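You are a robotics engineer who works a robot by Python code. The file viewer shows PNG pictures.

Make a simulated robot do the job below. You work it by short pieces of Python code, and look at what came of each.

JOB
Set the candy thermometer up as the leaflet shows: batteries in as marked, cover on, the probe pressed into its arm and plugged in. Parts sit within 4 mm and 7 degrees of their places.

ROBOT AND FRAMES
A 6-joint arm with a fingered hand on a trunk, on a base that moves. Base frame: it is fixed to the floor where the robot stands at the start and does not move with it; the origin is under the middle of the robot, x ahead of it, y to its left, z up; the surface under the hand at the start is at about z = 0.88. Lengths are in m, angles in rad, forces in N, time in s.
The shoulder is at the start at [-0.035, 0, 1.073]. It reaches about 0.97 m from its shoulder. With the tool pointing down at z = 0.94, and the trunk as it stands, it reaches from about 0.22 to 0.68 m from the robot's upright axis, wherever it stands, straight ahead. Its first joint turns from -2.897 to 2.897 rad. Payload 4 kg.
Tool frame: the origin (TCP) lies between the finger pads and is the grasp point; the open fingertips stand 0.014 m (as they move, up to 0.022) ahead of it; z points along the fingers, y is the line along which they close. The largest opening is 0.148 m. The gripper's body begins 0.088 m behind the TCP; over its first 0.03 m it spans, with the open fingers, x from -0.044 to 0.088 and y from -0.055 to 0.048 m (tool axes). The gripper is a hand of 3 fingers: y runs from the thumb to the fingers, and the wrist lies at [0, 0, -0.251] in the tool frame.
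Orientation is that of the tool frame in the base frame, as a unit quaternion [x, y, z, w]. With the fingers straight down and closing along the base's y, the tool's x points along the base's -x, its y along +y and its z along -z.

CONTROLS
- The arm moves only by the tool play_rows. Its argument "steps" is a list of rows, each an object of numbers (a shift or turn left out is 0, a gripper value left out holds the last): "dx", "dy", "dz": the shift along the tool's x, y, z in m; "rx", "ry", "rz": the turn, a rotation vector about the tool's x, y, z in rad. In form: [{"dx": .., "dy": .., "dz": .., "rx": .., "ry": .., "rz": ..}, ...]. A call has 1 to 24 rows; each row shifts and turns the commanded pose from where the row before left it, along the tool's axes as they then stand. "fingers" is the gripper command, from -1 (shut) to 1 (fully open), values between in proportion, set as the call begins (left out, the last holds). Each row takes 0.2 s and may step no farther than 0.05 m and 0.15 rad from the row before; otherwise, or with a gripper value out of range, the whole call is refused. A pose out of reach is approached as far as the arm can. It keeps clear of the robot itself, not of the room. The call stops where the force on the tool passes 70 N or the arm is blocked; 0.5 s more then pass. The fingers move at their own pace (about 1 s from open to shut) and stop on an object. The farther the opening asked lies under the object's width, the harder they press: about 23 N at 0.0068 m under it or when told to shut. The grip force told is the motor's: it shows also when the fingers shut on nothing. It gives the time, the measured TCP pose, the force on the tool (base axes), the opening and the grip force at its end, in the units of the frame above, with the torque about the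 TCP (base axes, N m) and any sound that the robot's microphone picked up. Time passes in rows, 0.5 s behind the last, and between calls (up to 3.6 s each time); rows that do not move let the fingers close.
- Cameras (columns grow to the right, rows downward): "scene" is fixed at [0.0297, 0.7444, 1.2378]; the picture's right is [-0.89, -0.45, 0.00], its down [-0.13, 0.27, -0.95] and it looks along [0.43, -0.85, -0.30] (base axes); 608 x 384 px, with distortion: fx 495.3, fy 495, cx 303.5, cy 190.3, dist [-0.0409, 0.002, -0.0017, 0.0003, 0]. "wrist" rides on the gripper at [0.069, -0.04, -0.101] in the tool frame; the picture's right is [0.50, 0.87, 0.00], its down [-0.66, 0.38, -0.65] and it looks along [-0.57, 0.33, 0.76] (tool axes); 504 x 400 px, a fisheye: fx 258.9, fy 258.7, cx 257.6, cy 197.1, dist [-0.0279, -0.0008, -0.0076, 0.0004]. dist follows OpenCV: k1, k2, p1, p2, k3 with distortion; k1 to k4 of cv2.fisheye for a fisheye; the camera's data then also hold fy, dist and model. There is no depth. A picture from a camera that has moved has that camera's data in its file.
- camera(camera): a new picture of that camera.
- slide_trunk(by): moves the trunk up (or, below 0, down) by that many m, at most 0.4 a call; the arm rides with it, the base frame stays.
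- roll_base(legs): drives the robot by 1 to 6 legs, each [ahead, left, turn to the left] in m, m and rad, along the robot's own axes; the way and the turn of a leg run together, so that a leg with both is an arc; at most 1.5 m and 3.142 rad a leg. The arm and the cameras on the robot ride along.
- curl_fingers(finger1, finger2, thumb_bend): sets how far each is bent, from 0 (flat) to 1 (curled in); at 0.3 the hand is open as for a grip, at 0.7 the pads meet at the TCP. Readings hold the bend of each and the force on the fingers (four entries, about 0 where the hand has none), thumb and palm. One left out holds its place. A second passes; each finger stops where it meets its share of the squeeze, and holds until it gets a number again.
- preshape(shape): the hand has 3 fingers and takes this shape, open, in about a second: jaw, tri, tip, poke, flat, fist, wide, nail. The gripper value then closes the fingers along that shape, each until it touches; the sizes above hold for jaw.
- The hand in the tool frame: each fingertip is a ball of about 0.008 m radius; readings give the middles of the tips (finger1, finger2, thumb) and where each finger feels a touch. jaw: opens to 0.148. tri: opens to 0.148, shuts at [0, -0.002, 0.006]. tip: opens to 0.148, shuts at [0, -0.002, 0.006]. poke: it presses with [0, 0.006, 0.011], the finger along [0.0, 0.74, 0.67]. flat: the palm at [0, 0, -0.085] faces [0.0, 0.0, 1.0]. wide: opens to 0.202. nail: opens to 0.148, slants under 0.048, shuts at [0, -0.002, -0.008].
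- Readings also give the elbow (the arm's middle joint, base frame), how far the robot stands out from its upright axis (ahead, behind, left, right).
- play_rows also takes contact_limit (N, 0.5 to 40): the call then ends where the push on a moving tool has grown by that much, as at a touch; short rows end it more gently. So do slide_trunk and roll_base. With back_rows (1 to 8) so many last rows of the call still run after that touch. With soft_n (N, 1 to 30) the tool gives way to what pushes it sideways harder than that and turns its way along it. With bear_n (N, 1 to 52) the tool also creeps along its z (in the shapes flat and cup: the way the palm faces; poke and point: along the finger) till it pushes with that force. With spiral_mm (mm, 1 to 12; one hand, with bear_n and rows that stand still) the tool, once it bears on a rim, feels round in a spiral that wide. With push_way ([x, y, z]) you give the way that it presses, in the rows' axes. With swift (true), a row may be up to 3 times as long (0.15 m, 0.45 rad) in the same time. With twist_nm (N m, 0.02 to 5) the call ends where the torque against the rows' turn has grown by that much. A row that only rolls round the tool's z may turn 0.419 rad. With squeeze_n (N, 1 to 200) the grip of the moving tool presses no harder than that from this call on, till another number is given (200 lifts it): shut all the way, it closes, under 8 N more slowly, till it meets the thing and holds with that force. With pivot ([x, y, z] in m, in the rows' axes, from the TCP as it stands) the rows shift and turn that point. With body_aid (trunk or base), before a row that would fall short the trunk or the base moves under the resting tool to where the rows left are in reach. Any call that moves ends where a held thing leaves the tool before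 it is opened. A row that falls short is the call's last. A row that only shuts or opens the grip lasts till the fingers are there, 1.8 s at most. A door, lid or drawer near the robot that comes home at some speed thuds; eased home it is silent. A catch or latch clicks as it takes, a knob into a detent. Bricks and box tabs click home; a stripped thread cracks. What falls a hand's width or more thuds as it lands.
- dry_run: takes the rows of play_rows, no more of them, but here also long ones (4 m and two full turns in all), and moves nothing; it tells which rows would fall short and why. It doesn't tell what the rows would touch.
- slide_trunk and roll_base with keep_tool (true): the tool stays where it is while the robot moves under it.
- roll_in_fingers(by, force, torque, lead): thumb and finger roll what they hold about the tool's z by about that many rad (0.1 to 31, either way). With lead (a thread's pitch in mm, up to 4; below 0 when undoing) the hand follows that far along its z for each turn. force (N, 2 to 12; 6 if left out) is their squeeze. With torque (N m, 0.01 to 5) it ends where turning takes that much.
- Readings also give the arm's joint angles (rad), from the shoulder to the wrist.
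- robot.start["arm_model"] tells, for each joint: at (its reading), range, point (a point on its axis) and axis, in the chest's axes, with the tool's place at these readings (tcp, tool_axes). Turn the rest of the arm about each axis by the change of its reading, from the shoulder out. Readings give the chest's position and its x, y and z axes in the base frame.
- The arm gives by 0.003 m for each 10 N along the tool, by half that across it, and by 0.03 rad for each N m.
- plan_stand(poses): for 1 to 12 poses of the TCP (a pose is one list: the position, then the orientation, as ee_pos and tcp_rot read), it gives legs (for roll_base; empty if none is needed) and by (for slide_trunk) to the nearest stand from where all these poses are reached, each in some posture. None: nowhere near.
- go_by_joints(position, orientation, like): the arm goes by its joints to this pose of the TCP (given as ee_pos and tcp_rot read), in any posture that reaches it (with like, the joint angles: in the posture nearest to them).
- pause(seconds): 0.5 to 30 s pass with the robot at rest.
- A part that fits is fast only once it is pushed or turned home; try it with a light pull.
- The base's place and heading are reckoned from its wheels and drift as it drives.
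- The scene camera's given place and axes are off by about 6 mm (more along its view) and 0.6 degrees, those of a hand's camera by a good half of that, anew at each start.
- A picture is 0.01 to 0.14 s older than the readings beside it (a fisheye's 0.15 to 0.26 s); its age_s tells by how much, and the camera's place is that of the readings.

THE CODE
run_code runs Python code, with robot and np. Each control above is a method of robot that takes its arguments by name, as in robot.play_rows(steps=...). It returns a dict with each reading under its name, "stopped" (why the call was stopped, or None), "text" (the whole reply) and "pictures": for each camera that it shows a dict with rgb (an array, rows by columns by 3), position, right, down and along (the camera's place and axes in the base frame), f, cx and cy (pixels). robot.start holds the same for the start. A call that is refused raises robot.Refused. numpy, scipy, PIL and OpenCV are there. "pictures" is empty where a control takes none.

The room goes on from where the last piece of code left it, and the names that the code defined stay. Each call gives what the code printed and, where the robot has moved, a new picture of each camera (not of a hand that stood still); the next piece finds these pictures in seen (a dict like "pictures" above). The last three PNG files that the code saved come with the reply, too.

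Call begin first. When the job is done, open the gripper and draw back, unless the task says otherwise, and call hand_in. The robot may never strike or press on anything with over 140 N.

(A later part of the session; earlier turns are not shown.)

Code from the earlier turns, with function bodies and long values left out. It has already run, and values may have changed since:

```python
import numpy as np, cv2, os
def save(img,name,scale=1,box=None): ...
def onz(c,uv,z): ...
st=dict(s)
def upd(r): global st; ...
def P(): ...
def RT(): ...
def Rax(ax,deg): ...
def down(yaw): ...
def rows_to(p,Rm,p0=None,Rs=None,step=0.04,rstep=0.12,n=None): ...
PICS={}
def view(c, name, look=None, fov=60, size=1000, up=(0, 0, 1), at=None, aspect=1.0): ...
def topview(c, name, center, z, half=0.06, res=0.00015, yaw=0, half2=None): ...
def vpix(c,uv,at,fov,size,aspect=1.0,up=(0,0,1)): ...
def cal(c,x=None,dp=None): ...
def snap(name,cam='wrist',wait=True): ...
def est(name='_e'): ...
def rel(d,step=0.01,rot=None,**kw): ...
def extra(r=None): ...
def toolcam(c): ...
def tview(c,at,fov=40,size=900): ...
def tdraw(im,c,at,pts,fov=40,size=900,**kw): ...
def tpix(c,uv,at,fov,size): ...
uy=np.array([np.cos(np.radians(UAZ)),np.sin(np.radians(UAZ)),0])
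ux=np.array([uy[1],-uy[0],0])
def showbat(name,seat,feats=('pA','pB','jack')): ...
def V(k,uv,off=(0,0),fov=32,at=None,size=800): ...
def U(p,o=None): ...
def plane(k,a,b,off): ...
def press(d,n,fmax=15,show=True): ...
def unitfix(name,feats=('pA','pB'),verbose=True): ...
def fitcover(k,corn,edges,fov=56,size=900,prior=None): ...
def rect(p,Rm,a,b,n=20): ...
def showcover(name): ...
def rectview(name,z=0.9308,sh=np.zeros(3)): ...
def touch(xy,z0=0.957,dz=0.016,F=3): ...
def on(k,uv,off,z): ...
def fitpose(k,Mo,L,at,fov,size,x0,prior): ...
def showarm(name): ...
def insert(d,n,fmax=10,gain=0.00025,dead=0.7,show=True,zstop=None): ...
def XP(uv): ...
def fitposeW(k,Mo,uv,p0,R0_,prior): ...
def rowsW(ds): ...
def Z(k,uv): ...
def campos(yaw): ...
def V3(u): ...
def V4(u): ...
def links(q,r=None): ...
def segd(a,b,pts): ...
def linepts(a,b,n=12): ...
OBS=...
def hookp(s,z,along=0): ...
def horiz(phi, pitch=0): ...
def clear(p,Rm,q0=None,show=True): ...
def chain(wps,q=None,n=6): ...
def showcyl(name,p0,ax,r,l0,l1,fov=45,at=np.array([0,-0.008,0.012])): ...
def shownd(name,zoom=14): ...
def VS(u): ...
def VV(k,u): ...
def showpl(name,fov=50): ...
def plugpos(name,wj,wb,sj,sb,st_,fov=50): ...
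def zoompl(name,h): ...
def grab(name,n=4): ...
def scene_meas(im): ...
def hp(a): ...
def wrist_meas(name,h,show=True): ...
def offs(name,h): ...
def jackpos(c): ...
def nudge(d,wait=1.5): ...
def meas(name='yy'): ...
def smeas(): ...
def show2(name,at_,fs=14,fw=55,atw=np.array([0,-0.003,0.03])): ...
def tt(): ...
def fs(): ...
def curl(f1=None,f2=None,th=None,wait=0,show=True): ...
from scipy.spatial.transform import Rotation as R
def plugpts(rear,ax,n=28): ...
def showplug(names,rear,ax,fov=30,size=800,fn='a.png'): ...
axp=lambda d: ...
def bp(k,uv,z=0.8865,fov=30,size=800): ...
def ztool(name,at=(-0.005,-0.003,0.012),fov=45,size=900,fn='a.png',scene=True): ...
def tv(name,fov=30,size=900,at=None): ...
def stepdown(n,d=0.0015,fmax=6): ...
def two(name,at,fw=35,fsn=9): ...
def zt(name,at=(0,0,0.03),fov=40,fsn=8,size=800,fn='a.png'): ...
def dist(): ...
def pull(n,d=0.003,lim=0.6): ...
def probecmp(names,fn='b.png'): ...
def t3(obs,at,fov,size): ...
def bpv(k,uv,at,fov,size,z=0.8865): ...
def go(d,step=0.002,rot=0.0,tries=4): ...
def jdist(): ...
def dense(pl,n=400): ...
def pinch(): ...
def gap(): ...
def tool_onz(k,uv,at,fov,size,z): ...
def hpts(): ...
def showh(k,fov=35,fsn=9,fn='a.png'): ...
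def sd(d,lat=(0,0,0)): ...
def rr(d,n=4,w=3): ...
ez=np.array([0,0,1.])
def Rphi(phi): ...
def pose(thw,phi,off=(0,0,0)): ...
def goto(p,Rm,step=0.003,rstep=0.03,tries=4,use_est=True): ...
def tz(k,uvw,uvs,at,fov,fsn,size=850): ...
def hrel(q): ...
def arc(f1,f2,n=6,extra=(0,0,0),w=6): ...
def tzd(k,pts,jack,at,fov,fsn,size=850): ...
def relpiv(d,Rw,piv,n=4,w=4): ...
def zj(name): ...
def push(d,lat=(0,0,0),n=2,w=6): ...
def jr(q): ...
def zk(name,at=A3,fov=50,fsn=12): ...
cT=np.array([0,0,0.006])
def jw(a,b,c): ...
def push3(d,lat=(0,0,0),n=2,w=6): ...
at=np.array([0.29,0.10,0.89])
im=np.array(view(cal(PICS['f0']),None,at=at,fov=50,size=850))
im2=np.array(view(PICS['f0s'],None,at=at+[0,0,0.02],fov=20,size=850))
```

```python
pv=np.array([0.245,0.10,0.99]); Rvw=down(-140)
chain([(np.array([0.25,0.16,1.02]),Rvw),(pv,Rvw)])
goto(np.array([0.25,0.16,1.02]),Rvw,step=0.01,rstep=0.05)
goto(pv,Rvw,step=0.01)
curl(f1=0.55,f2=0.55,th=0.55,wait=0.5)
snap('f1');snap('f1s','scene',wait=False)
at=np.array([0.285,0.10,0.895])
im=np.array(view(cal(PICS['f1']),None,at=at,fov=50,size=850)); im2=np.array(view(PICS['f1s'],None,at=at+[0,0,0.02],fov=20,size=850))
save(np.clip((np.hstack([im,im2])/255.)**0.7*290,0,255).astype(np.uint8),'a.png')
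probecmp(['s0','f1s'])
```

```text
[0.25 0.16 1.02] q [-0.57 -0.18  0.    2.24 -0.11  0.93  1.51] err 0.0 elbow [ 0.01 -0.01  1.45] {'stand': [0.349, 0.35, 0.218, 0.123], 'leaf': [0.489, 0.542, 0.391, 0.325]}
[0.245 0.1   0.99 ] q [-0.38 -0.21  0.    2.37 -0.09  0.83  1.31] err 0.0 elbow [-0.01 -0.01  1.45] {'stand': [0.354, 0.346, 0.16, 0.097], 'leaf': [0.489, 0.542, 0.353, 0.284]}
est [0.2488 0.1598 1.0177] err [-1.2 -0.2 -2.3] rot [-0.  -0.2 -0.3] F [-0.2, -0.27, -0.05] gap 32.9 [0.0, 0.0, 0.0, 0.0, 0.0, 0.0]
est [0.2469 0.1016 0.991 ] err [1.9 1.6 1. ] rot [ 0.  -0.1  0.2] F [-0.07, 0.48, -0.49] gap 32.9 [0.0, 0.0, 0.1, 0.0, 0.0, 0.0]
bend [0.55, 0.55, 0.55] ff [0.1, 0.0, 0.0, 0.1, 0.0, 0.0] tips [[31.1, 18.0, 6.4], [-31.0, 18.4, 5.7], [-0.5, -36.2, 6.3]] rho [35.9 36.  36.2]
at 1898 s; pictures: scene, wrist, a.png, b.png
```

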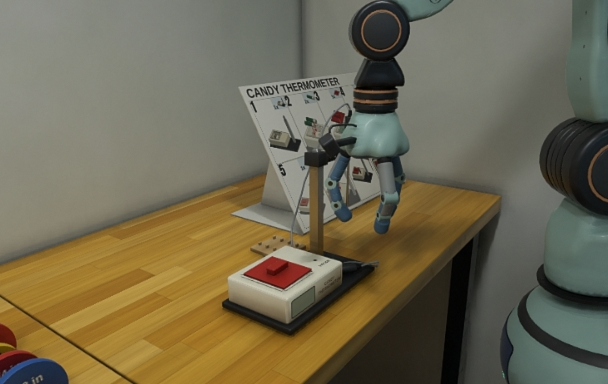

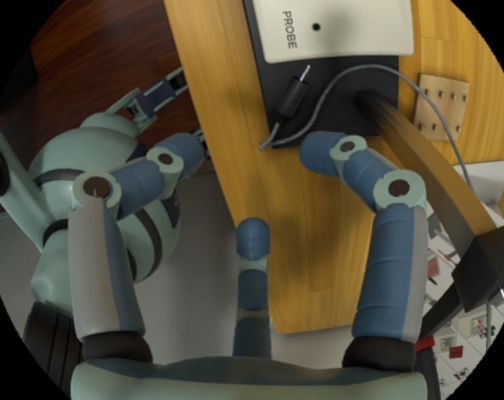

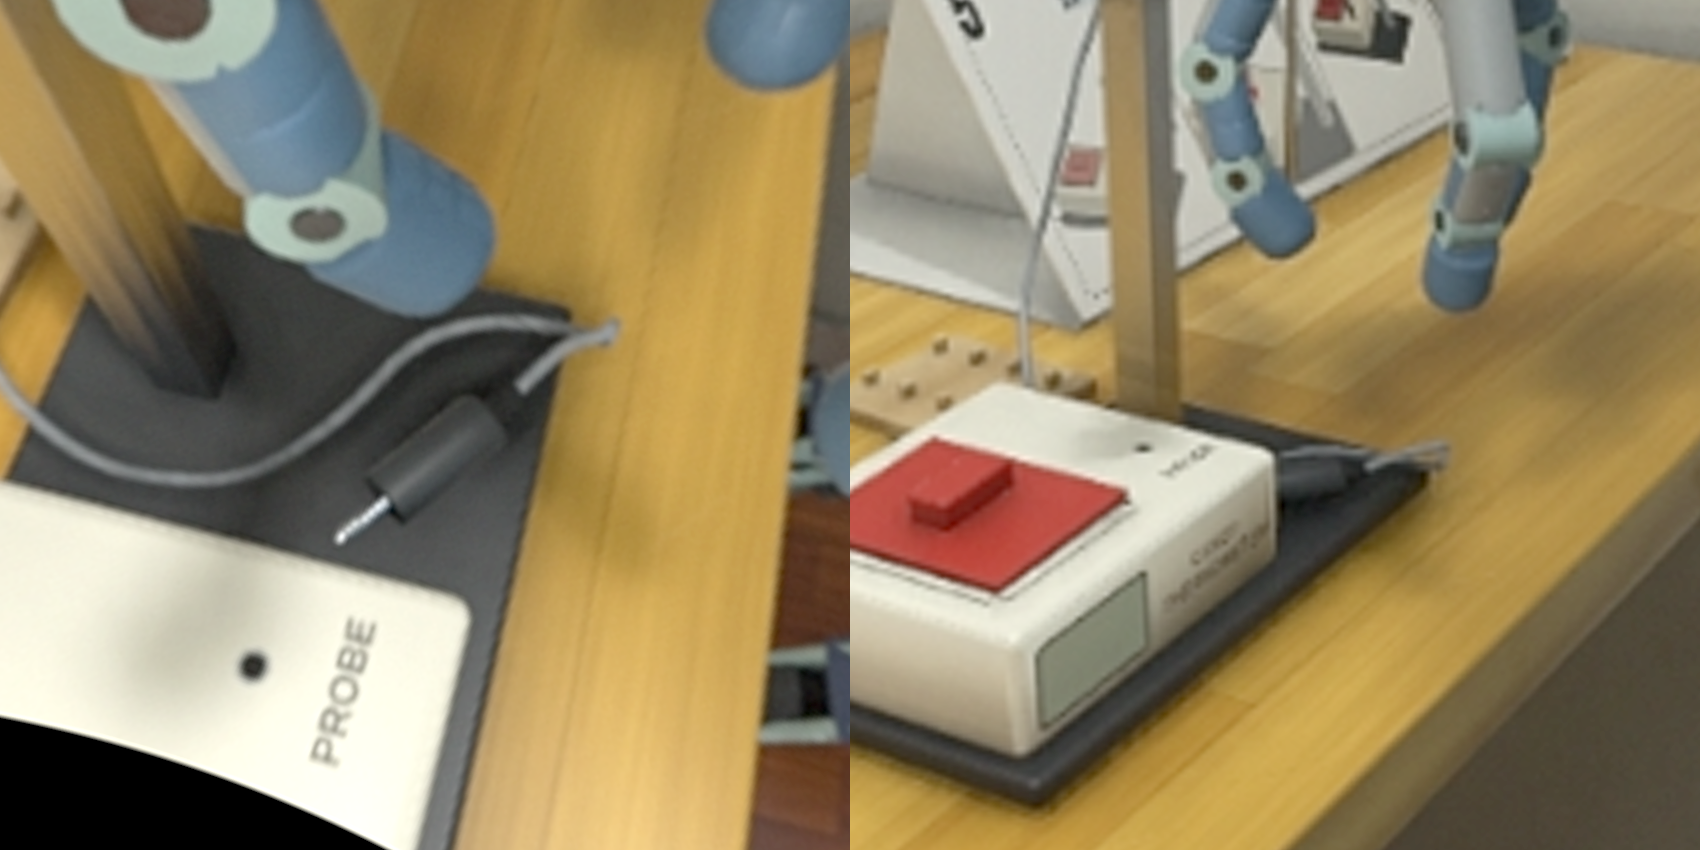

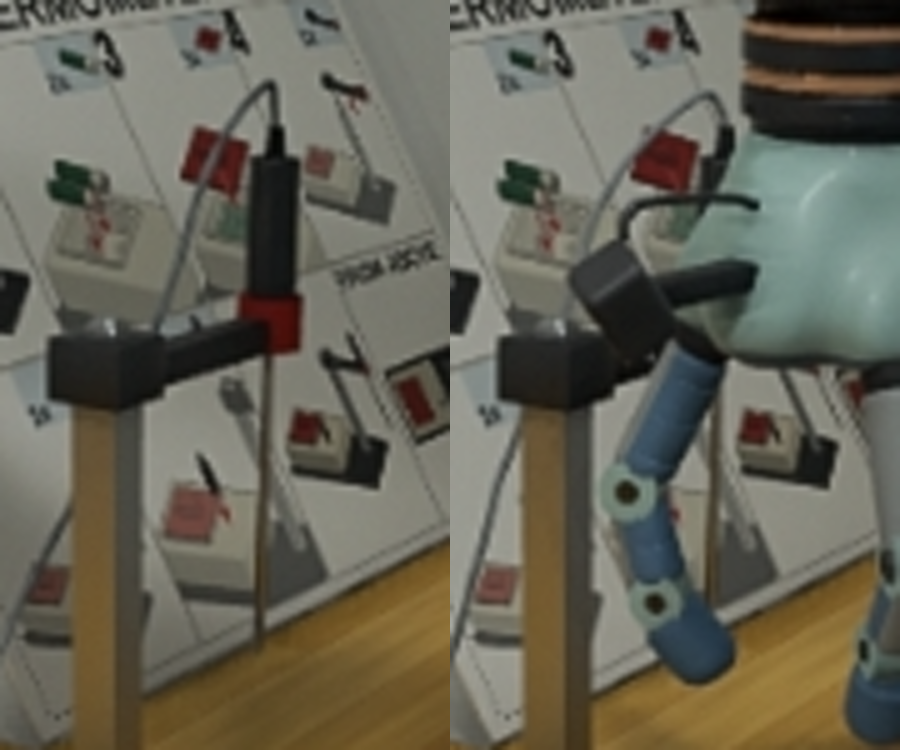

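```python
c=cal(PICS['f1']); at=np.array([0.285,0.10,0.895])
for nm,uv,z in [('pin tip',(337,541),0.8955),('front',(388,500),0.8955),('rear',(492,415),0.8955),('neck',(522,390),0.8955),('plate corner',(570,308),0.889),('plate edge',(510,580),0.889),('plate back',(190,228),0.889),('housing corner',(468,605),0.931),('housing back',(10,484),0.931),('post foot',(218,396),0.889),('jack',(253,666),0.931),('desk edge',(810,300),0.88),('desk edge',(760,780),0.88),('kink',(614,332),0.90)]:
    print(nm,onz(c,vpix(c,uv,at,50,850),z).round(4))
im=topview(c,None,(0.29,0.11),0.8955,half=0.09,res=0.0002)
im=np.clip((np.array(im)/255.)**0.6*290,0,255).astype(np.uint8); save(im,'a.png')
```

```text
pin tip [0.3017 0.1291 0.8955]
front [0.2916 0.1188 0.8955]
rear [0.2698 0.0963 0.8955]
neck [0.2632 0.0894 0.8955]
plate corner [0.2518 0.063  0.889 ]
plate edge [0.263  0.1329 0.889 ]
plate back [0.351  0.0482 0.889 ]
housing corner [0.2732 0.1472 0.931 ]
housing back [0.3585 0.1326 0.931 ]
post foot [0.3355 0.0946 0.889 ]
jack [0.309  0.1608 0.931 ]
desk edge [0.188  0.0499 0.88  ]
desk edge [0.2064 0.1695 0.88  ]
kink [0.2428 0.0747 0.9   ]
at 1898 s; pictures: a.png
```

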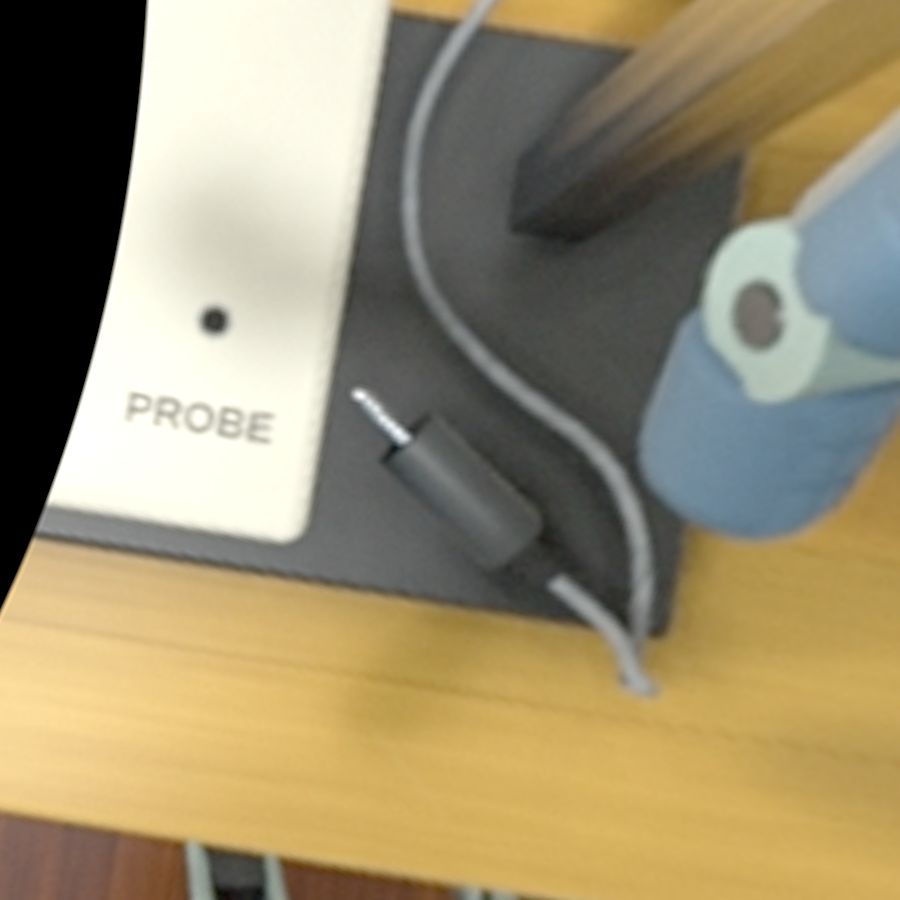

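```python
def onplane(c,uv,p0,n):
    q=onz(c,uv,0.0); o=c['position']; d=q-o; t=((p0-o)@n)/(d@n); return o+t*d
e1=np.array([np.cos(np.radians(30)),np.sin(np.radians(30)),0]); n1=np.array([0.5,-0.866,0])
for k,pip,dip in [('n9',(362,195),(309,161)),('n7',(371,193),(316,158)),('f1',(398,189),(348,146))]:
    c=toolcam(PICS[k])
    for off in (0.008,0.010):
        a=onplane(c,pip,n1*off,n1); b=onplane(c,dip,n1*off,n1)
        print(k,off,'PIP rho %.1f z %.1f'%(a@e1*1000,a[2]*1000),'DIP rho %.1f z %.1f'%(b@e1*1000,b[2]*1000))
c=cal(PICS['f1']); at=np.array([0.285,0.10,0.895])
for uv in [(218,396),(236,350),(160,386)]: print(onz(c,vpix(c,uv,at,50,850),0.889))
```

```text
n9 0.008 PIP rho 47.1 z -39.5 DIP rho 33.1 z -9.4
n9 0.01 PIP rho 47.0 z -41.5 DIP rho 33.4 z -12.3
n7 0.008 PIP rho 50.1 z -40.3 DIP rho 36.3 z -9.5
n7 0.01 PIP rho 49.9 z -42.2 DIP rho 36.6 z -12.4
f1 0.008 PIP rho 58.7 z -43.4 DIP rho 50.7 z -10.9
f1 0.01 PIP rho 58.2 z -45.2 DIP rho 50.4 z -13.8
[0.3355 0.0946 0.889 ]
[0.3333 0.082  0.889 ]
[0.35   0.0932 0.889 ]
at 1898 s; pictures: none, as the robot has not moved
```

```python
rear=np.array([0.2698,0.0963,0.8955]); paz=46.0
PC=np.array([0.3418,0.0872]); HK=np.array([0.2727,0.1467])
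def boxd(P_,c,h,z0,z1):
    d=P_[:,:2]-c; a=np.abs(d@ux[:2])-h[0]; b=np.abs(d@uy[:2])-h[1]; cz=np.maximum(P_[:,2]-z1,z0-P_[:,2])
    q=np.stack([a,b,cz],1); return np.linalg.norm(np.maximum(q,0),axis=1)+np.minimum(q.max(1),0)
def fingerpts(az,rho):
    e=axp(az); k=rho-15
    J_=[(36,-88,11),(47+0.57*k,-41,10.5),(33+0.85*k,-11,9.5),(rho,6,8.5)]
    pts=[];rs=[]
    for a,b in zip(J_[:-1],J_[1:]):
        for t in np.linspace(0,1,8):
            v=np.array(a)*(1-t)+np.array(b)*t; pts.append((e*v[0]+ez*v[1])/1000); rs.append(v[2]/1000)
    return np.array(pts),np.array(rs)
def clr(p,Rm,rhos):
    out={}
    for nm,az,rho in zip(('f1','f2','th'),(30,150,270),rhos):
        pts,rs=fingerpts(az,rho); W=p+pts@Rm.T
        out[nm]=(round(float((boxd(W,PC,(0.007,0.007),0.88,1.076)-rs).min()*1000),1),round(float((boxd(W,HK+ux[:2]*0.055+uy[:2]*0.057,(0.055,0.057),0.88,0.931)-rs).min()*1000),1),round(float((W[:,2]-rs).min()*1000-880),1))
    cam=p+Rm@np.array([0.069,-0.04,-0.105]); out['cam']=round(float(boxd(cam[None],PC,(0.013,0.013),0.88,1.076)[0]*1000-22),1)
    pa=p+np.array([[0,0,-z] for z in (0.09,0.11,0.135)])@Rm.T; out['palm']=round(float(boxd(pa,PC,(0.007,0.007),0.88,1.076).min()*1000-50),1)
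    pa=p+np.array([[0,0,-z] for z in (0.15,0.17,0.19,0.21)])@Rm.T; out['wrist']=round(float(boxd(pa,PC,(0.013,0.013),1.05,1.076).min()*1000-38),1)
    return out
pinT=np.array([0.0068,-0.0039,0.006])
def pickpose(V,pitch,roll,s=0.010,z=0.8985):
    Rm=Rax(axp(V),-roll)@Rax(axp(V+90),-pitch)@down(V-210)
    pw=rear+axp(paz)*s; pw[2]=z
    return pw-Rm@pinT,Rm
for V,pitch,roll in [(46,0,0),(46,7,0),(56,7,0),(56,7,3),(61,7,0),(66,7,0),(66,0,0),(56,10,0)]:
    p,Rm=pickpose(V,pitch,roll); print(V,pitch,roll,p,Rm[:,2].round(2),clr(p,Rm,(19.5,48,19.5)))
```

```text
46 0 0 [0.2713 0.0979 0.9045] [ 0.  0. -1.] {'f1': (4.4, 41.5, 10.0), 'f2': (77.0, 81.8, 10.0), 'th': (64.8, 5.0, 10.0), 'cam': 31.4, 'palm': 14.3, 'wrist': 20.3}
46 7 0 [0.2708 0.0974 0.9035] [ 0.08  0.09 -0.99] {'f1': (8.0, 41.5, 10.2), 'f2': (85.8, 81.4, 3.2), 'th': (64.8, 9.1, 10.2), 'cam': 23.4, 'palm': 21.0, 'wrist': 31.2}
56 7 0 [0.272  0.0964 0.9035] [ 0.07  0.1  -0.99] {'f1': (5.7, 38.2, 10.2), 'f2': (79.9, 84.6, 3.2), 'th': (66.3, 15.7, 10.2), 'cam': 32.1, 'palm': 18.2, 'wrist': 27.3}
56 7 3 [0.2718 0.0966 0.9035] [ 0.11  0.07 -0.99] {'f1': (8.1, 37.8, 11.1), 'f2': (82.5, 84.7, 3.2), 'th': (66.2, 16.1, 9.3), 'cam': 37.5, 'palm': 22.5, 'wrist': 34.4}
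61 7 0 [0.2726 0.0961 0.9035] [ 0.06  0.11 -0.99] {'f1': (5.2, 35.3, 10.2), 'f2': (76.6, 86.0, 3.2), 'th': (66.9, 18.8, 10.2), 'cam': 36.4, 'palm': 16.7, 'wrist': 25.2}
66 7 0 [0.2733 0.0957 0.9035] [ 0.05  0.11 -0.99] {'f1': (5.0, 32.1, 10.2), 'f2': (73.2, 87.1, 3.2), 'th': (67.3, 21.8, 10.2), 'cam': 40.5, 'palm': 15.1, 'wrist': 23.1}
66 0 0 [0.2735 0.0963 0.9045] [ 0.  0. -1.] {'f1': (4.1, 27.7, 10.0), 'f2': (66.0, 87.5, 10.0), 'th': (67.3, 19.0, 10.0), 'cam': 49.7, 'palm': 11.8, 'wrist': 17.8}
56 10 0 [0.2718 0.0962 0.903 ] [ 0.1   0.14 -0.98] {'f1': (6.8, 38.8, 10.3), 'f2': (82.4, 84.2, 0.3), 'th': (66.3, 17.0, 10.3), 'cam': 29.1, 'palm': 20.7, 'wrist': 31.6}
at 1898 s; pictures: none, as the robot has not moved
```

```python
curl(f1=0.64,f2=0.48,th=0.64,wait=0.5)
pp,Rp=pickpose(47,6,0,s=0.011); print(clr(pp,Rp,(19.5,48,19.5)))
w1=pp+np.array([-0.018,0,0.06]); w2=pp+np.array([-0.004,0,0.028])
chain([(w1,Rp),(w2,Rp),(pp,Rp)])
for t in np.linspace(0,1,5):
    rv=R.from_matrix(RT().T@Rp).as_rotvec(); print(clr(P()*(1-t)+w1*t,RT()@R.from_rotvec(rv*t).as_matrix(),(19.5,48,19.5)))
```

```text
bend [0.64, 0.48, 0.64] ff [0.0, 0.0, 0.1, 0.1, 0.0, 0.0] tips [[15.7, 9.3, 5.8], [-40.9, 23.7, 6.1], [-0.2, -19.1, 6.0]] rho [18.2 47.3 19.1]
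{'f1': (6.5, 40.5, 10.2), 'f2': (83.2, 81.0, 4.2), 'th': (64.5, 8.3, 10.2), 'cam': 25.8, 'palm': 19.2, 'wrist': 28.7}
[0.254 0.098 0.964] q [-0.31 -0.2  -0.    2.46  0.    0.63  1.58] err 0.0 elbow [-0.01 -0.01  1.45] {'stand': [0.352, 0.336, 0.138, 0.093], 'leaf': [0.489, 0.534, 0.34, 0.266]}
[0.268 0.098 0.932] q [-0.29 -0.09 -0.    2.46  0.01  0.52  1.55] err 0.0 elbow [0.03 0.   1.44] {'stand': [0.34, 0.303, 0.117, 0.08], 'leaf': [0.489, 0.5, 0.314, 0.241]}
[0.272 0.098 0.904] q [-0.28 -0.01 -0.    2.47  0.02  0.42  1.53] err 0.0 elbow [0.06 0.01 1.44] {'stand': [0.327, 0.278, 0.11, 0.076], 'leaf': [0.489, 0.474, 0.297, 0.225]}
{'f1': (33.3, 61.1, 97.2), 'f2': (90.3, 105.9, 97.2), 'th': (96.1, 65.5, 97.1), 'cam': 74.5, 'palm': 40.2, 'wrist': 68.8}
{'f1': (29.7, 57.4, 90.5), 'f2': (93.0, 102.2, 88.9), 'th': (92.8, 58.4, 90.3), 'cam': 64.1, 'palm': 38.9, 'wrist': 64.2}
{'f1': (27.2, 54.3, 83.8), 'f2': (95.8, 98.5, 80.7), 'th': (89.2, 51.5, 83.6), 'cam': 53.7, 'palm': 38.1, 'wrist': 60.2}
{'f1': (25.4, 51.9, 77.0), 'f2': (98.5, 94.9, 72.4), 'th': (85.6, 44.9, 76.9), 'cam': 43.4, 'palm': 37.4, 'wrist': 56.8}
{'f1': (24.4, 50.3, 70.2), 'f2': (101.0, 91.4, 64.2), 'th': (81.8, 38.8, 70.2), 'cam': 33.4, 'palm': 37.1, 'wrist': 54.2}
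at 1899 s; pictures: scene, wrist
```

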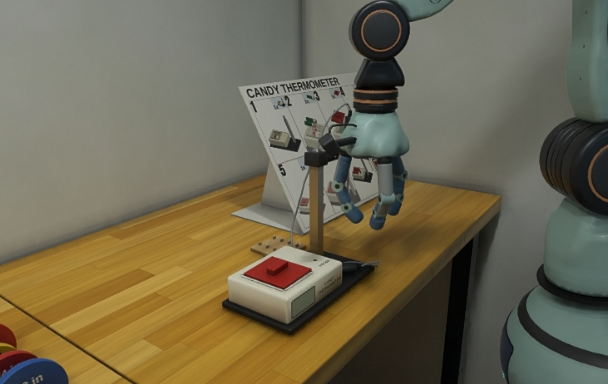

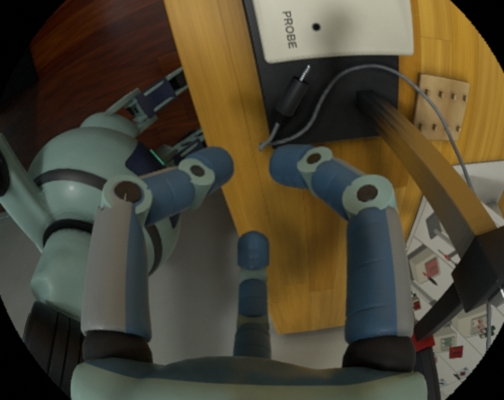

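```python
print(OBS)
rows=rows_to(w1,Rp,n=2)+rows_to(w2,Rp,w1,Rp,n=1)+rows_to(pp,Rp,w2,Rp,n=1)
print(robot.dry_run(steps=rows)['text'][:600])
goto(w1,Rp,step=0.005,rstep=0.05)
goto(w2,Rp,step=0.003)
def zp(name,fov=40,fsn=14,at=(0.008,-0.004,0.02)):
    out=zt(name,at=at,fov=fov,fsn=fsn,size=850,fn=None)
    save(np.clip((out.astype(float)/255)**0.65*300,0,255).astype(np.uint8),'a.png')
zp('g0')
```

```text
[ 0.4754, -0.0756,  1.0017],
       [ 0.4884, -0.078 ,  1.026 ],
       [ 0.5013, -0.0803,  1.0503],
       [ 0.5142, -0.0827,  1.0746],
       [ 0.5271, -0.0851,  1.099 ],
       [ 0.54  , -0.0874,  1.1233],
       [ 0.5529, -0.0898,  1.1476],
       [ 0.4066, -0.0857,  0.88  ],
       [ 0.4194, -0.088 ,  0.9044],
       [ 0.4323, -0.0902,  0.9287],
       [ 0.4452, -0.0925,  0.9531],
       [ 0.4581, -0.0948,  0.9774],
       [ 0.471 , -0.097 ,  1.0018],
       [ 0.4839, -0.0993,  1.0262],
       [ 0.4968, -0.1016,  1.0505],
       [ 0.5097, -0.1039,  1.0749],
       [ 0.5226, -0.1061,  1.0992],
       [ 0.5355, -0.1084,  1.1236],
       [ 0.5484, -0.1107,  1.1479],
       [ 0.4022, -0.1076,  0.88  ],
       [ 0.4151, -0.1098,  0.9044],
       [ 0.428 , -0.1119,  0.9288],
       [ 0.4409, -0.1141,  0.9532],
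       [ 0.4537, -0.1163,  0.9776],
       [ 0.4666, -0.1185,  1.0019],
       [ 0.4795, -0.1207,  1.0263],
       [ 0.4924, -0.1229,  1.0507],
       [ 0.5053, -0.125 ,  1.0751],
       [ 0.5181, -0.1272,  1.0995],
       [ 0.531 , -0.1294,  1.1239],
       [ 0.5439, -0.1316,  1.1483],
       [ 0.3979, -0.1295,  0.88  ],
       [ 0.4108, -0.1316,  0.9044],
       [ 0.4236, -0.1337,  0.9288],
       [ 0.4365, -0.1357,  0.9532],
       [ 0.4494, -0.1378,  0.9777],
       [ 0.4622, -0.1399,  1.0021],
       [ 0.4751, -0.142 ,  1.0265],
       [ 0.4879, -0.1441,  1.0509],
       [ 0.5008, -0.1462,  1.0753],
       [ 0.5137, -0.1483,  1.0997],
       [ 0.5265, -0.1504,  1.1242],
       [ 0.5394, -0.1525,  1.1486],
       [ 0.3936, -0.1514,  0.88  ],
       [ 0.4064, -0.1534,  0.9044],
       [ 0.4193, -0.1554,  0.9289],
       [ 0.4321, -0.1574,  0.9533],
       [ 0.445 , -0.1594,  0.9778],
       [ 0.4578, -0.1614,  1.0022],
       [ 0.4706, -0.1634,  1.0267],
       [ 0.4835, -0.1654,  1.0511],
       [ 0.4963, -0.1674,  1.0756],
       [ 0.5092, -0.1694,  1.1   ],
       [ 0.522 , -0.1714,  1.1244],
       [ 0.5348, -0.1734,  1.1489],
       [ 0.3893, -0.1733,  0.88  ],
       [ 0.4021, -0.1752,  0.9045],
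       [ 0.4149, -0.1771,  0.9289],
       [ 0.4278, -0.179 ,  0.9534],
       [ 0.4406, -0.1809,  0.9779],
       [ 0.4534, -0.1828,  1.0024],
       [ 0.4662, -0.1847,  1.0268],
       [ 0.479 , -0.1866,  1.0513],
       [ 0.4919, -0.1885,  1.0758],
       [ 0.5047, -0.1904,  1.1003],
       [ 0.5175, -0.1924,  1.1247],
       [ 0.5303, -0.1943,  1.1492],
       [ 0.385 , -0.1952,  0.88  ],
       [ 0.3978, -0.197 ,  0.9045],
       [ 0.4106, -0.1988,  0.929 ],
       [ 0.4234, -0.2006,  0.9535],
       [ 0.4362, -0.2024,  0.978 ],
       [ 0.449 , -0.2042,  1.0025],
       [ 0.4618, -0.2061,  1.027 ],
       [ 0.4746, -0.2079,  1.0515],
       [ 0.4874, -0.2097,  1.076 ],
       [ 0.5002, -0.2115,  1.1005],
       [ 0.513 , -0.2133,  1.125 ],
       [ 0.5258, -0.2152,  1.1495],
       [ 0.3807, -0.2171,  0.88  ],
       [ 0.3934, -0.2188,  0.9045],
       [ 0.4062, -0.2205,  0.9291],
       [ 0.419 , -0.2222,  0.9536],
       [ 0.4318, -0.224 ,  0.9781],
       [ 0.4446, -0.2257,  1.0027],
       [ 0.4574, -0.2274,  1.0272],
       [ 0.4701, -0.2291,  1.0517],
       [ 0.4829, -0.2309,  1.0762],
       [ 0.4957, -0.2326,  1.1008],
       [ 0.5085, -0.2343,  1.1253],
       [ 0.5213, -0.2361,  1.1498],
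       [ 0.3763, -0.2389,  0.88  ],
       [ 0.3891, -0.2406,  0.9046],
       [ 0.4019, -0.2422,  0.9291],
       [ 0.4146, -0.2439,  0.9537],
       [ 0.4274, -0.2455,  0.9782],
       [ 0.4402, -0.2471,  1.0028],
       [ 0.4529, -0.2488,  1.0274],
       [ 0.4657, -0.2504,  1.0519],
       [ 0.4784, -0.252 ,  1.0765],
       [ 0.4912, -0.2537,  1.101 ],
       [ 0.504 , -0.2553,  1.1256],
       [ 0.5167, -0.2569,  1.1502],
       [ 0.372 , -0.2608,  0.88  ],
       [ 0.3848, -0.2624,  0.9046],
       [ 0.3975, -0.2639,  0.9292],
       [ 0.4103, -0.2655,  0.9538],
       [ 0.423 , -0.267 ,  0.9784],
       [ 0.4357, -0.2686,  1.0029],
       [ 0.4485, -0.2701,  1.0275],
       [ 0.4612, -0.2717,  1.0521],
       [ 0.474 , -0.2732,  1.0767],
       [ 0.4867, -0.2748,  1.1013],
       [ 0.4995, -0.2763,  1.1259],
       [ 0.5122, -0.2778,  1.1505],
       [ 0.3677, -0.2827,  0.88  ],
       [ 0.3804, -0.2842,  0.9046],
       [ 0.3932, -0.2856,  0.9292],
       [ 0.4059, -0.2871,  0.9539],
       [ 0.4186, -0.2886,  0.9785],
       [ 0.4313, -0.29  ,  1.0031],
       [ 0.4441, -0.2915,  1.0277],
       [ 0.4568, -0.2929,  1.0523],
       [ 0.4695, -0.2944,  1.0769],
       [ 0.4822, -0.2958,  1.1016],
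       [ 0.495 , -0.2973,  1.1262],
       [ 0.5077, -0.2987,  1.1508],
       [ 0.3634, -0.3046,  0.88  ],
       [ 0.3761, -0.306 ,  0.9046],
       [ 0.3888, -0.3074,  0.9293],
       [ 0.4015, -0.3087,  0.9539],
       [ 0.4142, -0.3101,  0.9786],
       [ 0.4269, -0.3114,  1.0032],
       [ 0.4396, -0.3128,  1.0279],
       [ 0.4523, -0.3142,  1.0525],
       [ 0.465 , -0.3155,  1.0772],
       [ 0.4777, -0.3169,  1.1018],
       [ 0.4905, -0.3183,  1.1265],
       [ 0.5032, -0.3196,  1.1511],
       [ 0.3591, -0.3265,  0.88  ],
       [ 0.3718, -0.3278,  0.9047],
       [ 0.3845, -0.3291,  0.9293],
       [ 0.3971, -0.3303,  0.954 ],
       [ 0.4098, -0.3316,  0.9787],
       [ 0.4225, -0.3329,  1.0034],
       [ 0.4352, -0.3342,  1.028 ],
       [ 0.4479, -0.3354,  1.0527],
       [ 0.4606, -0.3367,  1.0774],
       [ 0.4733, -0.338 ,  1.1021],
       [ 0.4859, -0.3393,  1.1267],
       [ 0.4986, -0.3405,  1.1514],
       [ 0.3548, -0.3484,  0.88  ],
       [ 0.3674, -0.3496,  0.9047],
       [ 0.3801, -0.3508,  0.9294],
       [ 0.3928, -0.352 ,  0.9541],
       [ 0.4054, -0.3531,  0.9788],
       [ 0.4181, -0.3543,  1.0035],
       [ 0.4308, -0.3555,  1.0282],
       [ 0.4434, -0.3567,  1.0529],
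       [ 0.4561, -0.3579,  1.0776],
       [ 0.4688, -0.3591,  1.1023],
       [ 0.4814, -0.3602,  1.127 ],
       [ 0.4941, -0.3614,  1.1517],
       [ 0.3504, -0.3703,  0.88  ],
       [ 0.3631, -0.3714,  0.9047],
       [ 0.3757, -0.3725,  0.9295],
       [ 0.3884, -0.3736,  0.9542],
       [ 0.401 , -0.3747,  0.9789],
       [ 0.4137, -0.3758,  1.0037],
       [ 0.4263, -0.3769,  1.0284],
       [ 0.439 , -0.378 ,  1.0531],
       [ 0.4516, -0.379 ,  1.0779],
       [ 0.4643, -0.3801,  1.1026],
       [ 0.4769, -0.3812,  1.1273],
       [ 0.4896, -0.3823,  1.1521],
       [ 0.3461, -0.3922,  0.88  ],
       [ 0.3588, -0.3932,  0.9048],
       [ 0.3714, -0.3942,  0.9295],
       [ 0.384 , -0.3952,  0.9543],
       [ 0.3966, -0.3962,  0.979 ],
       [ 0.4093, -0.3972,  1.0038],
       [ 0.4219, -0.3982,  1.0286],
       [ 0.4345, -0.3992,  1.0533],
       [ 0.4472, -0.4002,  1.0781],
       [ 0.4598, -0.4012,  1.1028],
       [ 0.4724, -0.4022,  1.1276],
       [ 0.4851, -0.4032,  1.1524],
       [ 0.3418, -0.4141,  0.88  ],
       [ 0.3544, -0.415 ,  0.9048],
       [ 0.367 , -0.4159,  0.9296],
       [ 0.3796, -0.4168,  0.9544],
       [ 0.3923, -0.4177,  0.9792],
       [ 0.4049, -0.4187,  1.0039],
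       [ 0.4175, -0.4196,  1.0287],
       [ 0.4301, -0.4205,  1.0535],
       [ 0.4427, -0.4214,  1.0783],
       [ 0.4553, -0.4223,  1.1031],
       [ 0.4679, -0.4232,  1.1279],
       [ 0.4805, -0.4241,  1.1527],
       [ 0.3375, -0.436 ,  0.88  ],
       [ 0.3501, -0.4368,  0.9048],
       [ 0.3627, -0.4376,  0.9296],
       [ 0.3753, -0.4385,  0.9545],
       [ 0.3879, -0.4393,  0.9793],
       [ 0.4005, -0.4401,  1.0041],
       [ 0.413 , -0.4409,  1.0289],
       [ 0.4256, -0.4417,  1.0537],
       [ 0.4382, -0.4425,  1.0785],
       [ 0.4508, -0.4434,  1.1034],
       [ 0.4634, -0.4442,  1.1282],
       [ 0.476 , -0.445 ,  1.153 ]])}
every row is in reach
fingertips at the last pose, as now bent (base frame): [[0.289, 0.094, 0.897], [0.239, 0.063, 0.892], [0.266, 0.116, 0.898]]
est [0.2522 0.0957 0.9631] err [-1.4 -2.4 -0.5] rot [ 0.1  0.3 -0.1] F [0.15, 0.15, -0.09] gap 32.5 [0.0, 0.1, 0.1, 0.1, 0.0, 0.0]
est [0.2684 0.0992 0.9327] err [0.7 1.2 1.1] rot [ 0.1  0.2 -0.1] F [0.16, 0.19, -0.42] gap 32.5 [0.0, 0.0, 0.1, 0.1, 0.0, 0.0]
at 1905 s; pictures: scene, wrist, _v.png, a.png
```

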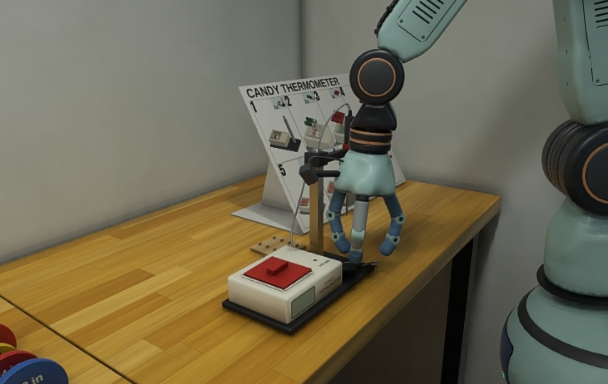

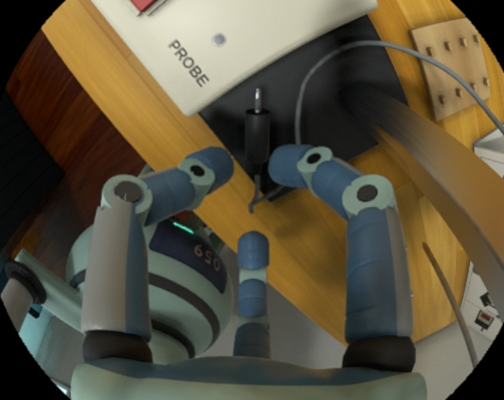

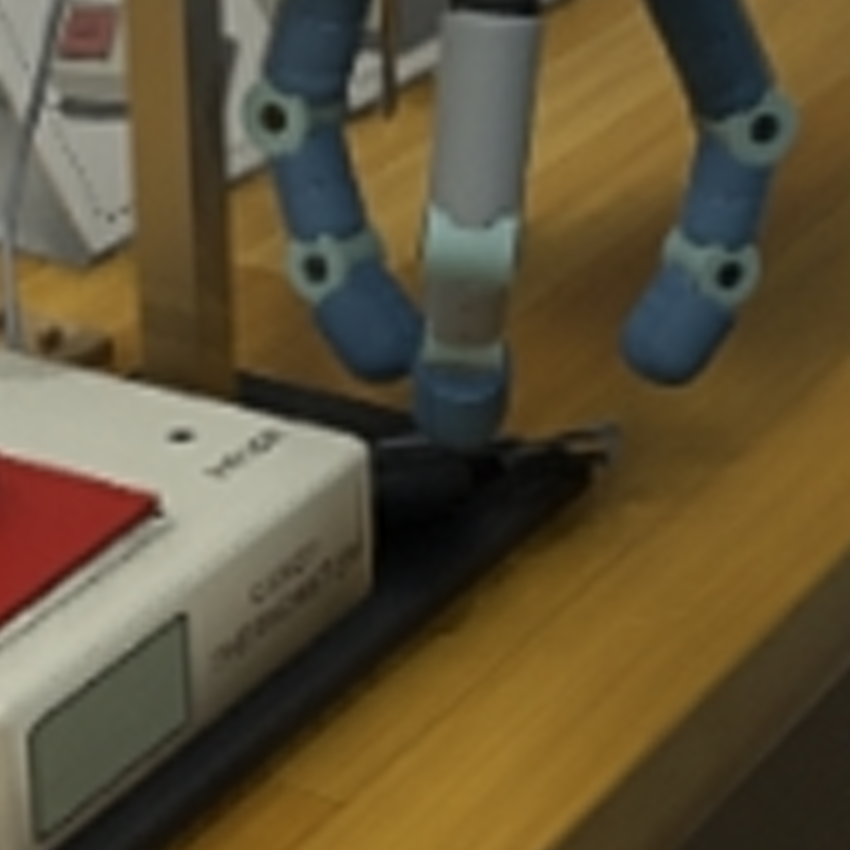

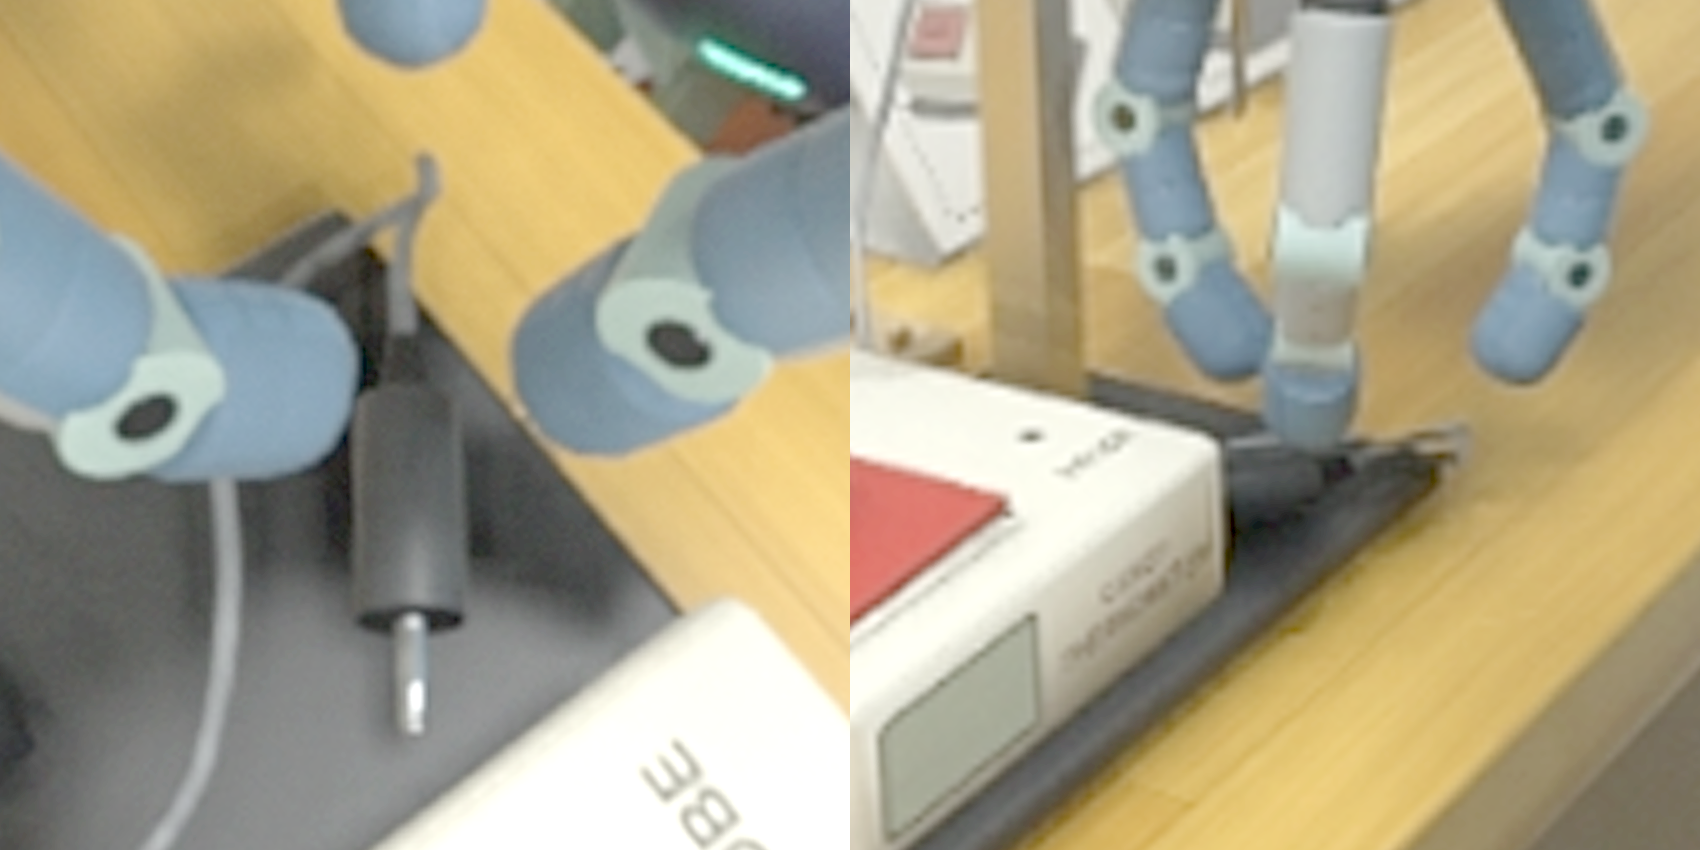

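```python
c=cal(PICS['g0']); atp=np.array((0.008,-0.004,0.02))
G=lambda uv,z=0.8955,k='g0':onz(cal(PICS[k]),tpix(PICS[k],uv,atp,40,850),z)
tip_,fr_,nk_=G((410,737)),G((411,612)),G((401,337)); print(tip_,fr_,nk_,np.linalg.norm(tip_-nk_))
ax=(tip_-nk_)/np.linalg.norm(tip_-nk_); paz=np.degrees(np.arctan2(ax[1],ax[0])); rear=fr_-ax*0.030; print(paz,rear)
print('cable',G((226,490),0.895),G((226,490),0.905))
pp,Rp=pickpose(47,6,0,s=0.011); print(pp,clr(pp,Rp,(19,48,19)))
goto(pp+ez*0.009,Rp,step=0.002)
zp('g1',at=(0.008,-0.004,0.02))
```

```text
[0.3014 0.129  0.8955] [0.2902 0.1179 0.8955] [0.2626 0.0883 0.8955] 0.056226483197145904
46.29618885616691 [0.2695 0.0962 0.8955]
cable [0.2957 0.0882 0.895 ] [0.2974 0.0923 0.905 ]
[0.2713 0.098  0.9036] {'f1': (7.1, 40.5, 10.2), 'f2': (83.5, 81.1, 4.2), 'th': (64.5, 8.7, 10.2), 'cam': 25.9, 'palm': 19.5, 'wrist': 29.0}
est [0.2721 0.0976 0.913 ] err [ 0.8 -0.4  0.3] rot [-0.  -0.3  0.3] F [-0.02, 0.14, 0.19] gap 32.5 [0.0, 0.0, 0.1, 0.0, 0.1, 0.0]
at 1909 s; pictures: scene, wrist, _v.png, a.png
```

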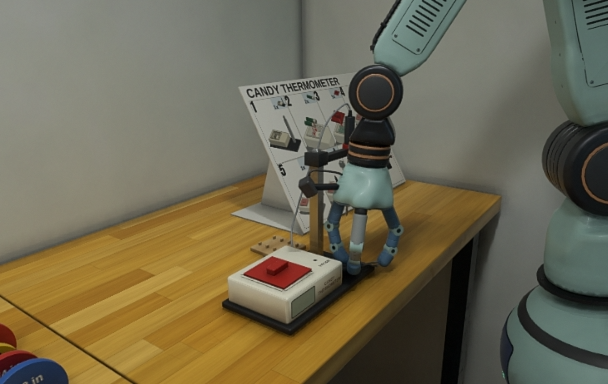

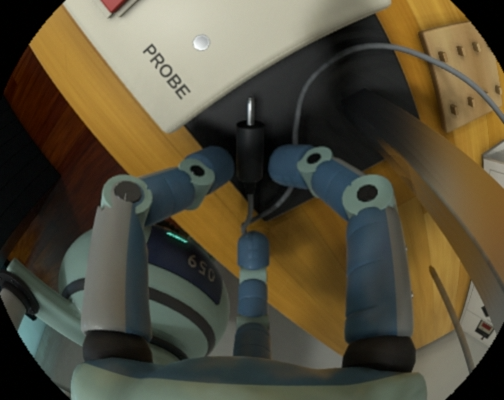

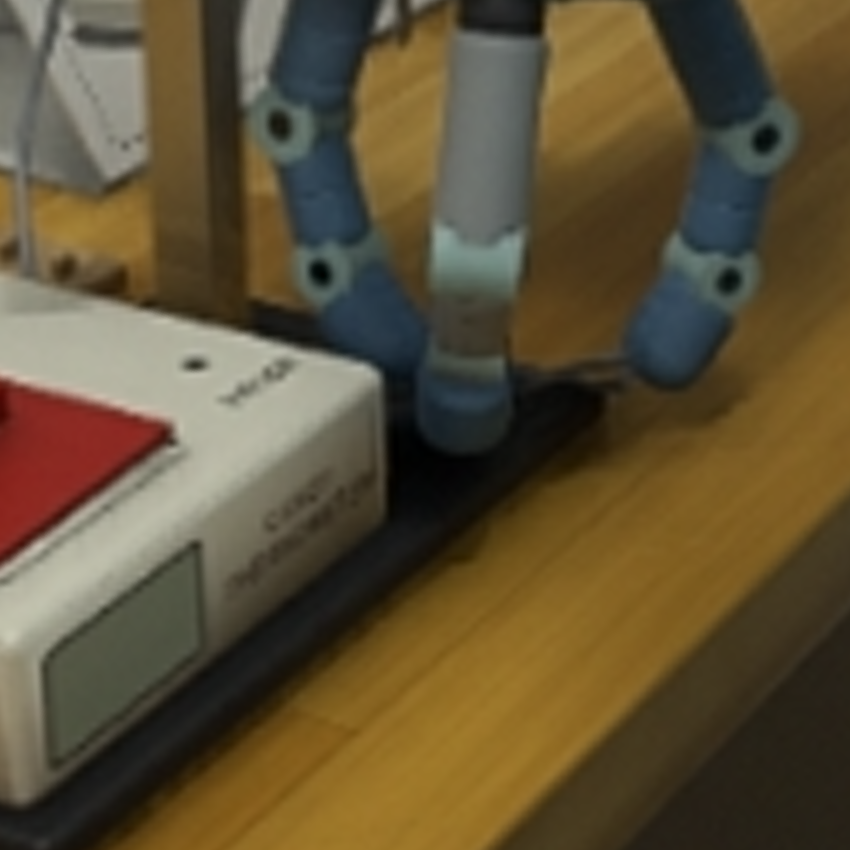

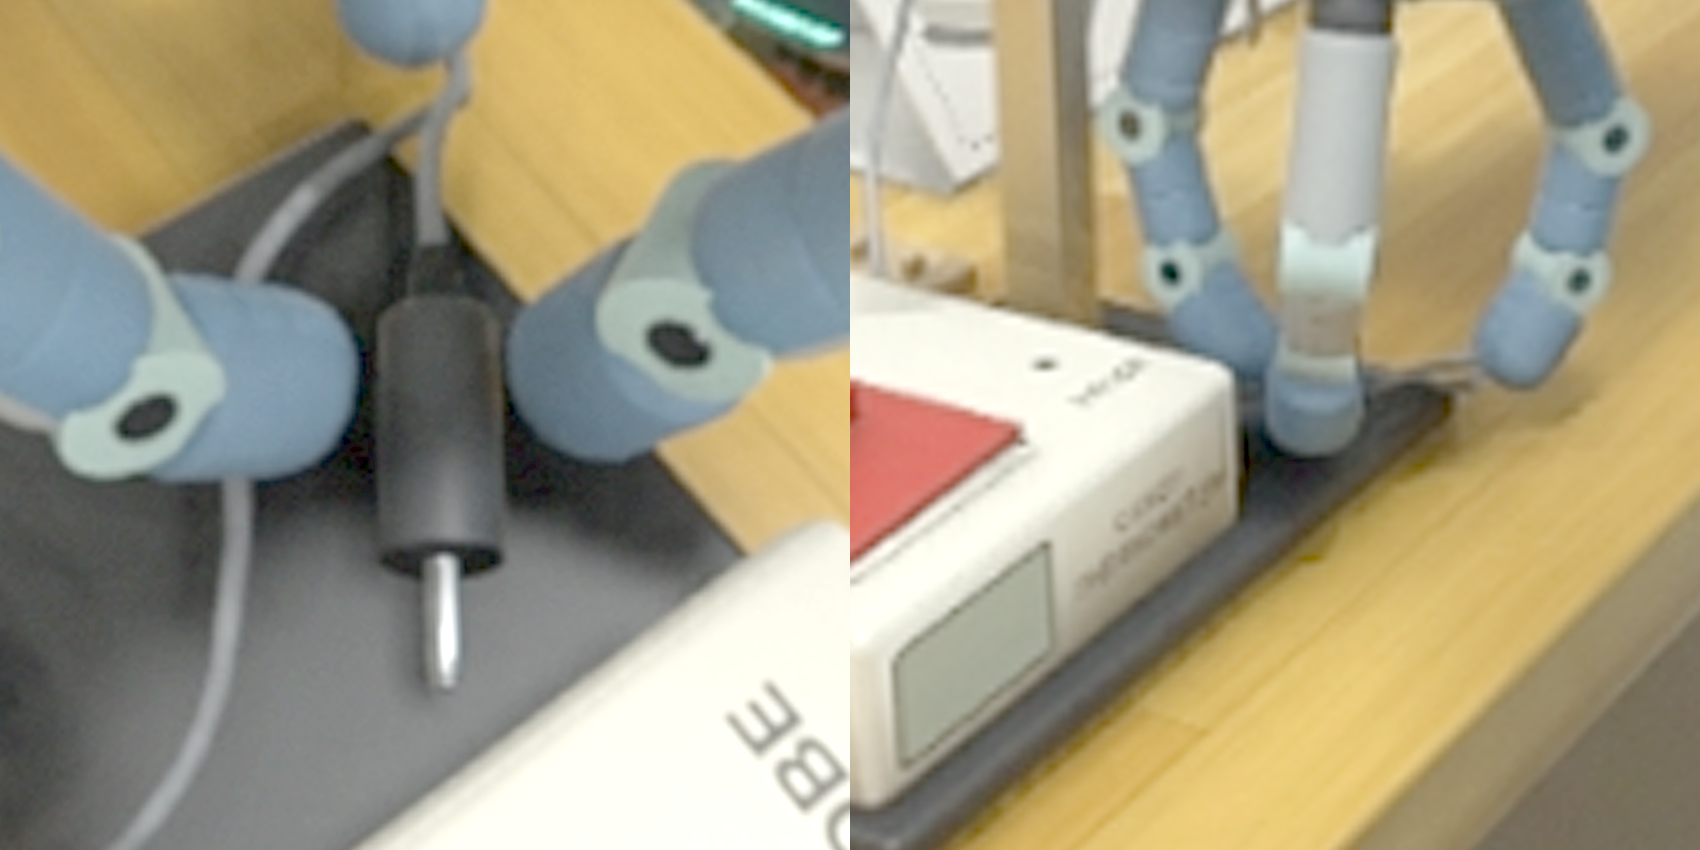

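```python
curl(f2=0.44,wait=0.5)
rr(axp(137)*0.0008-ez*0.006,n=6,w=4)
def sd2(d):
    rr(-ez*d,n=1,w=6); p,Rm=est(); ff=st['finger forces']
    print('z %.4f'%p[2],'F',st['mean force'],'ff',ff[0],ff[1],ff[4],'tips z',[round((p+Rm@t)[2],4) for t in tt()]); return st['mean force'][2],max(ff[0],ff[1],ff[4])
for i in range(6):
    fz,fm=sd2(0.001)
    if fz>0.8 or fm>0.7: break
zp('g2')
```

```text
bend [0.64, 0.44, 0.64] ff [0.1, 0.0, 0.0, 0.0, 0.0, 0.0] tips [[15.7, 9.3, 5.8], [-48.3, 27.8, 6.6], [-0.2, -19.1, 6.0]] rho [18.2 55.7 19.1]
z 0.9056 F [0.24, -0.63, 2.91] ff 1.3 0.1 0.2 tips z [np.float64(0.9009), np.float64(0.893), np.float64(0.9004)]
at 1915 s; pictures: scene, wrist, _v.png, a.png
```

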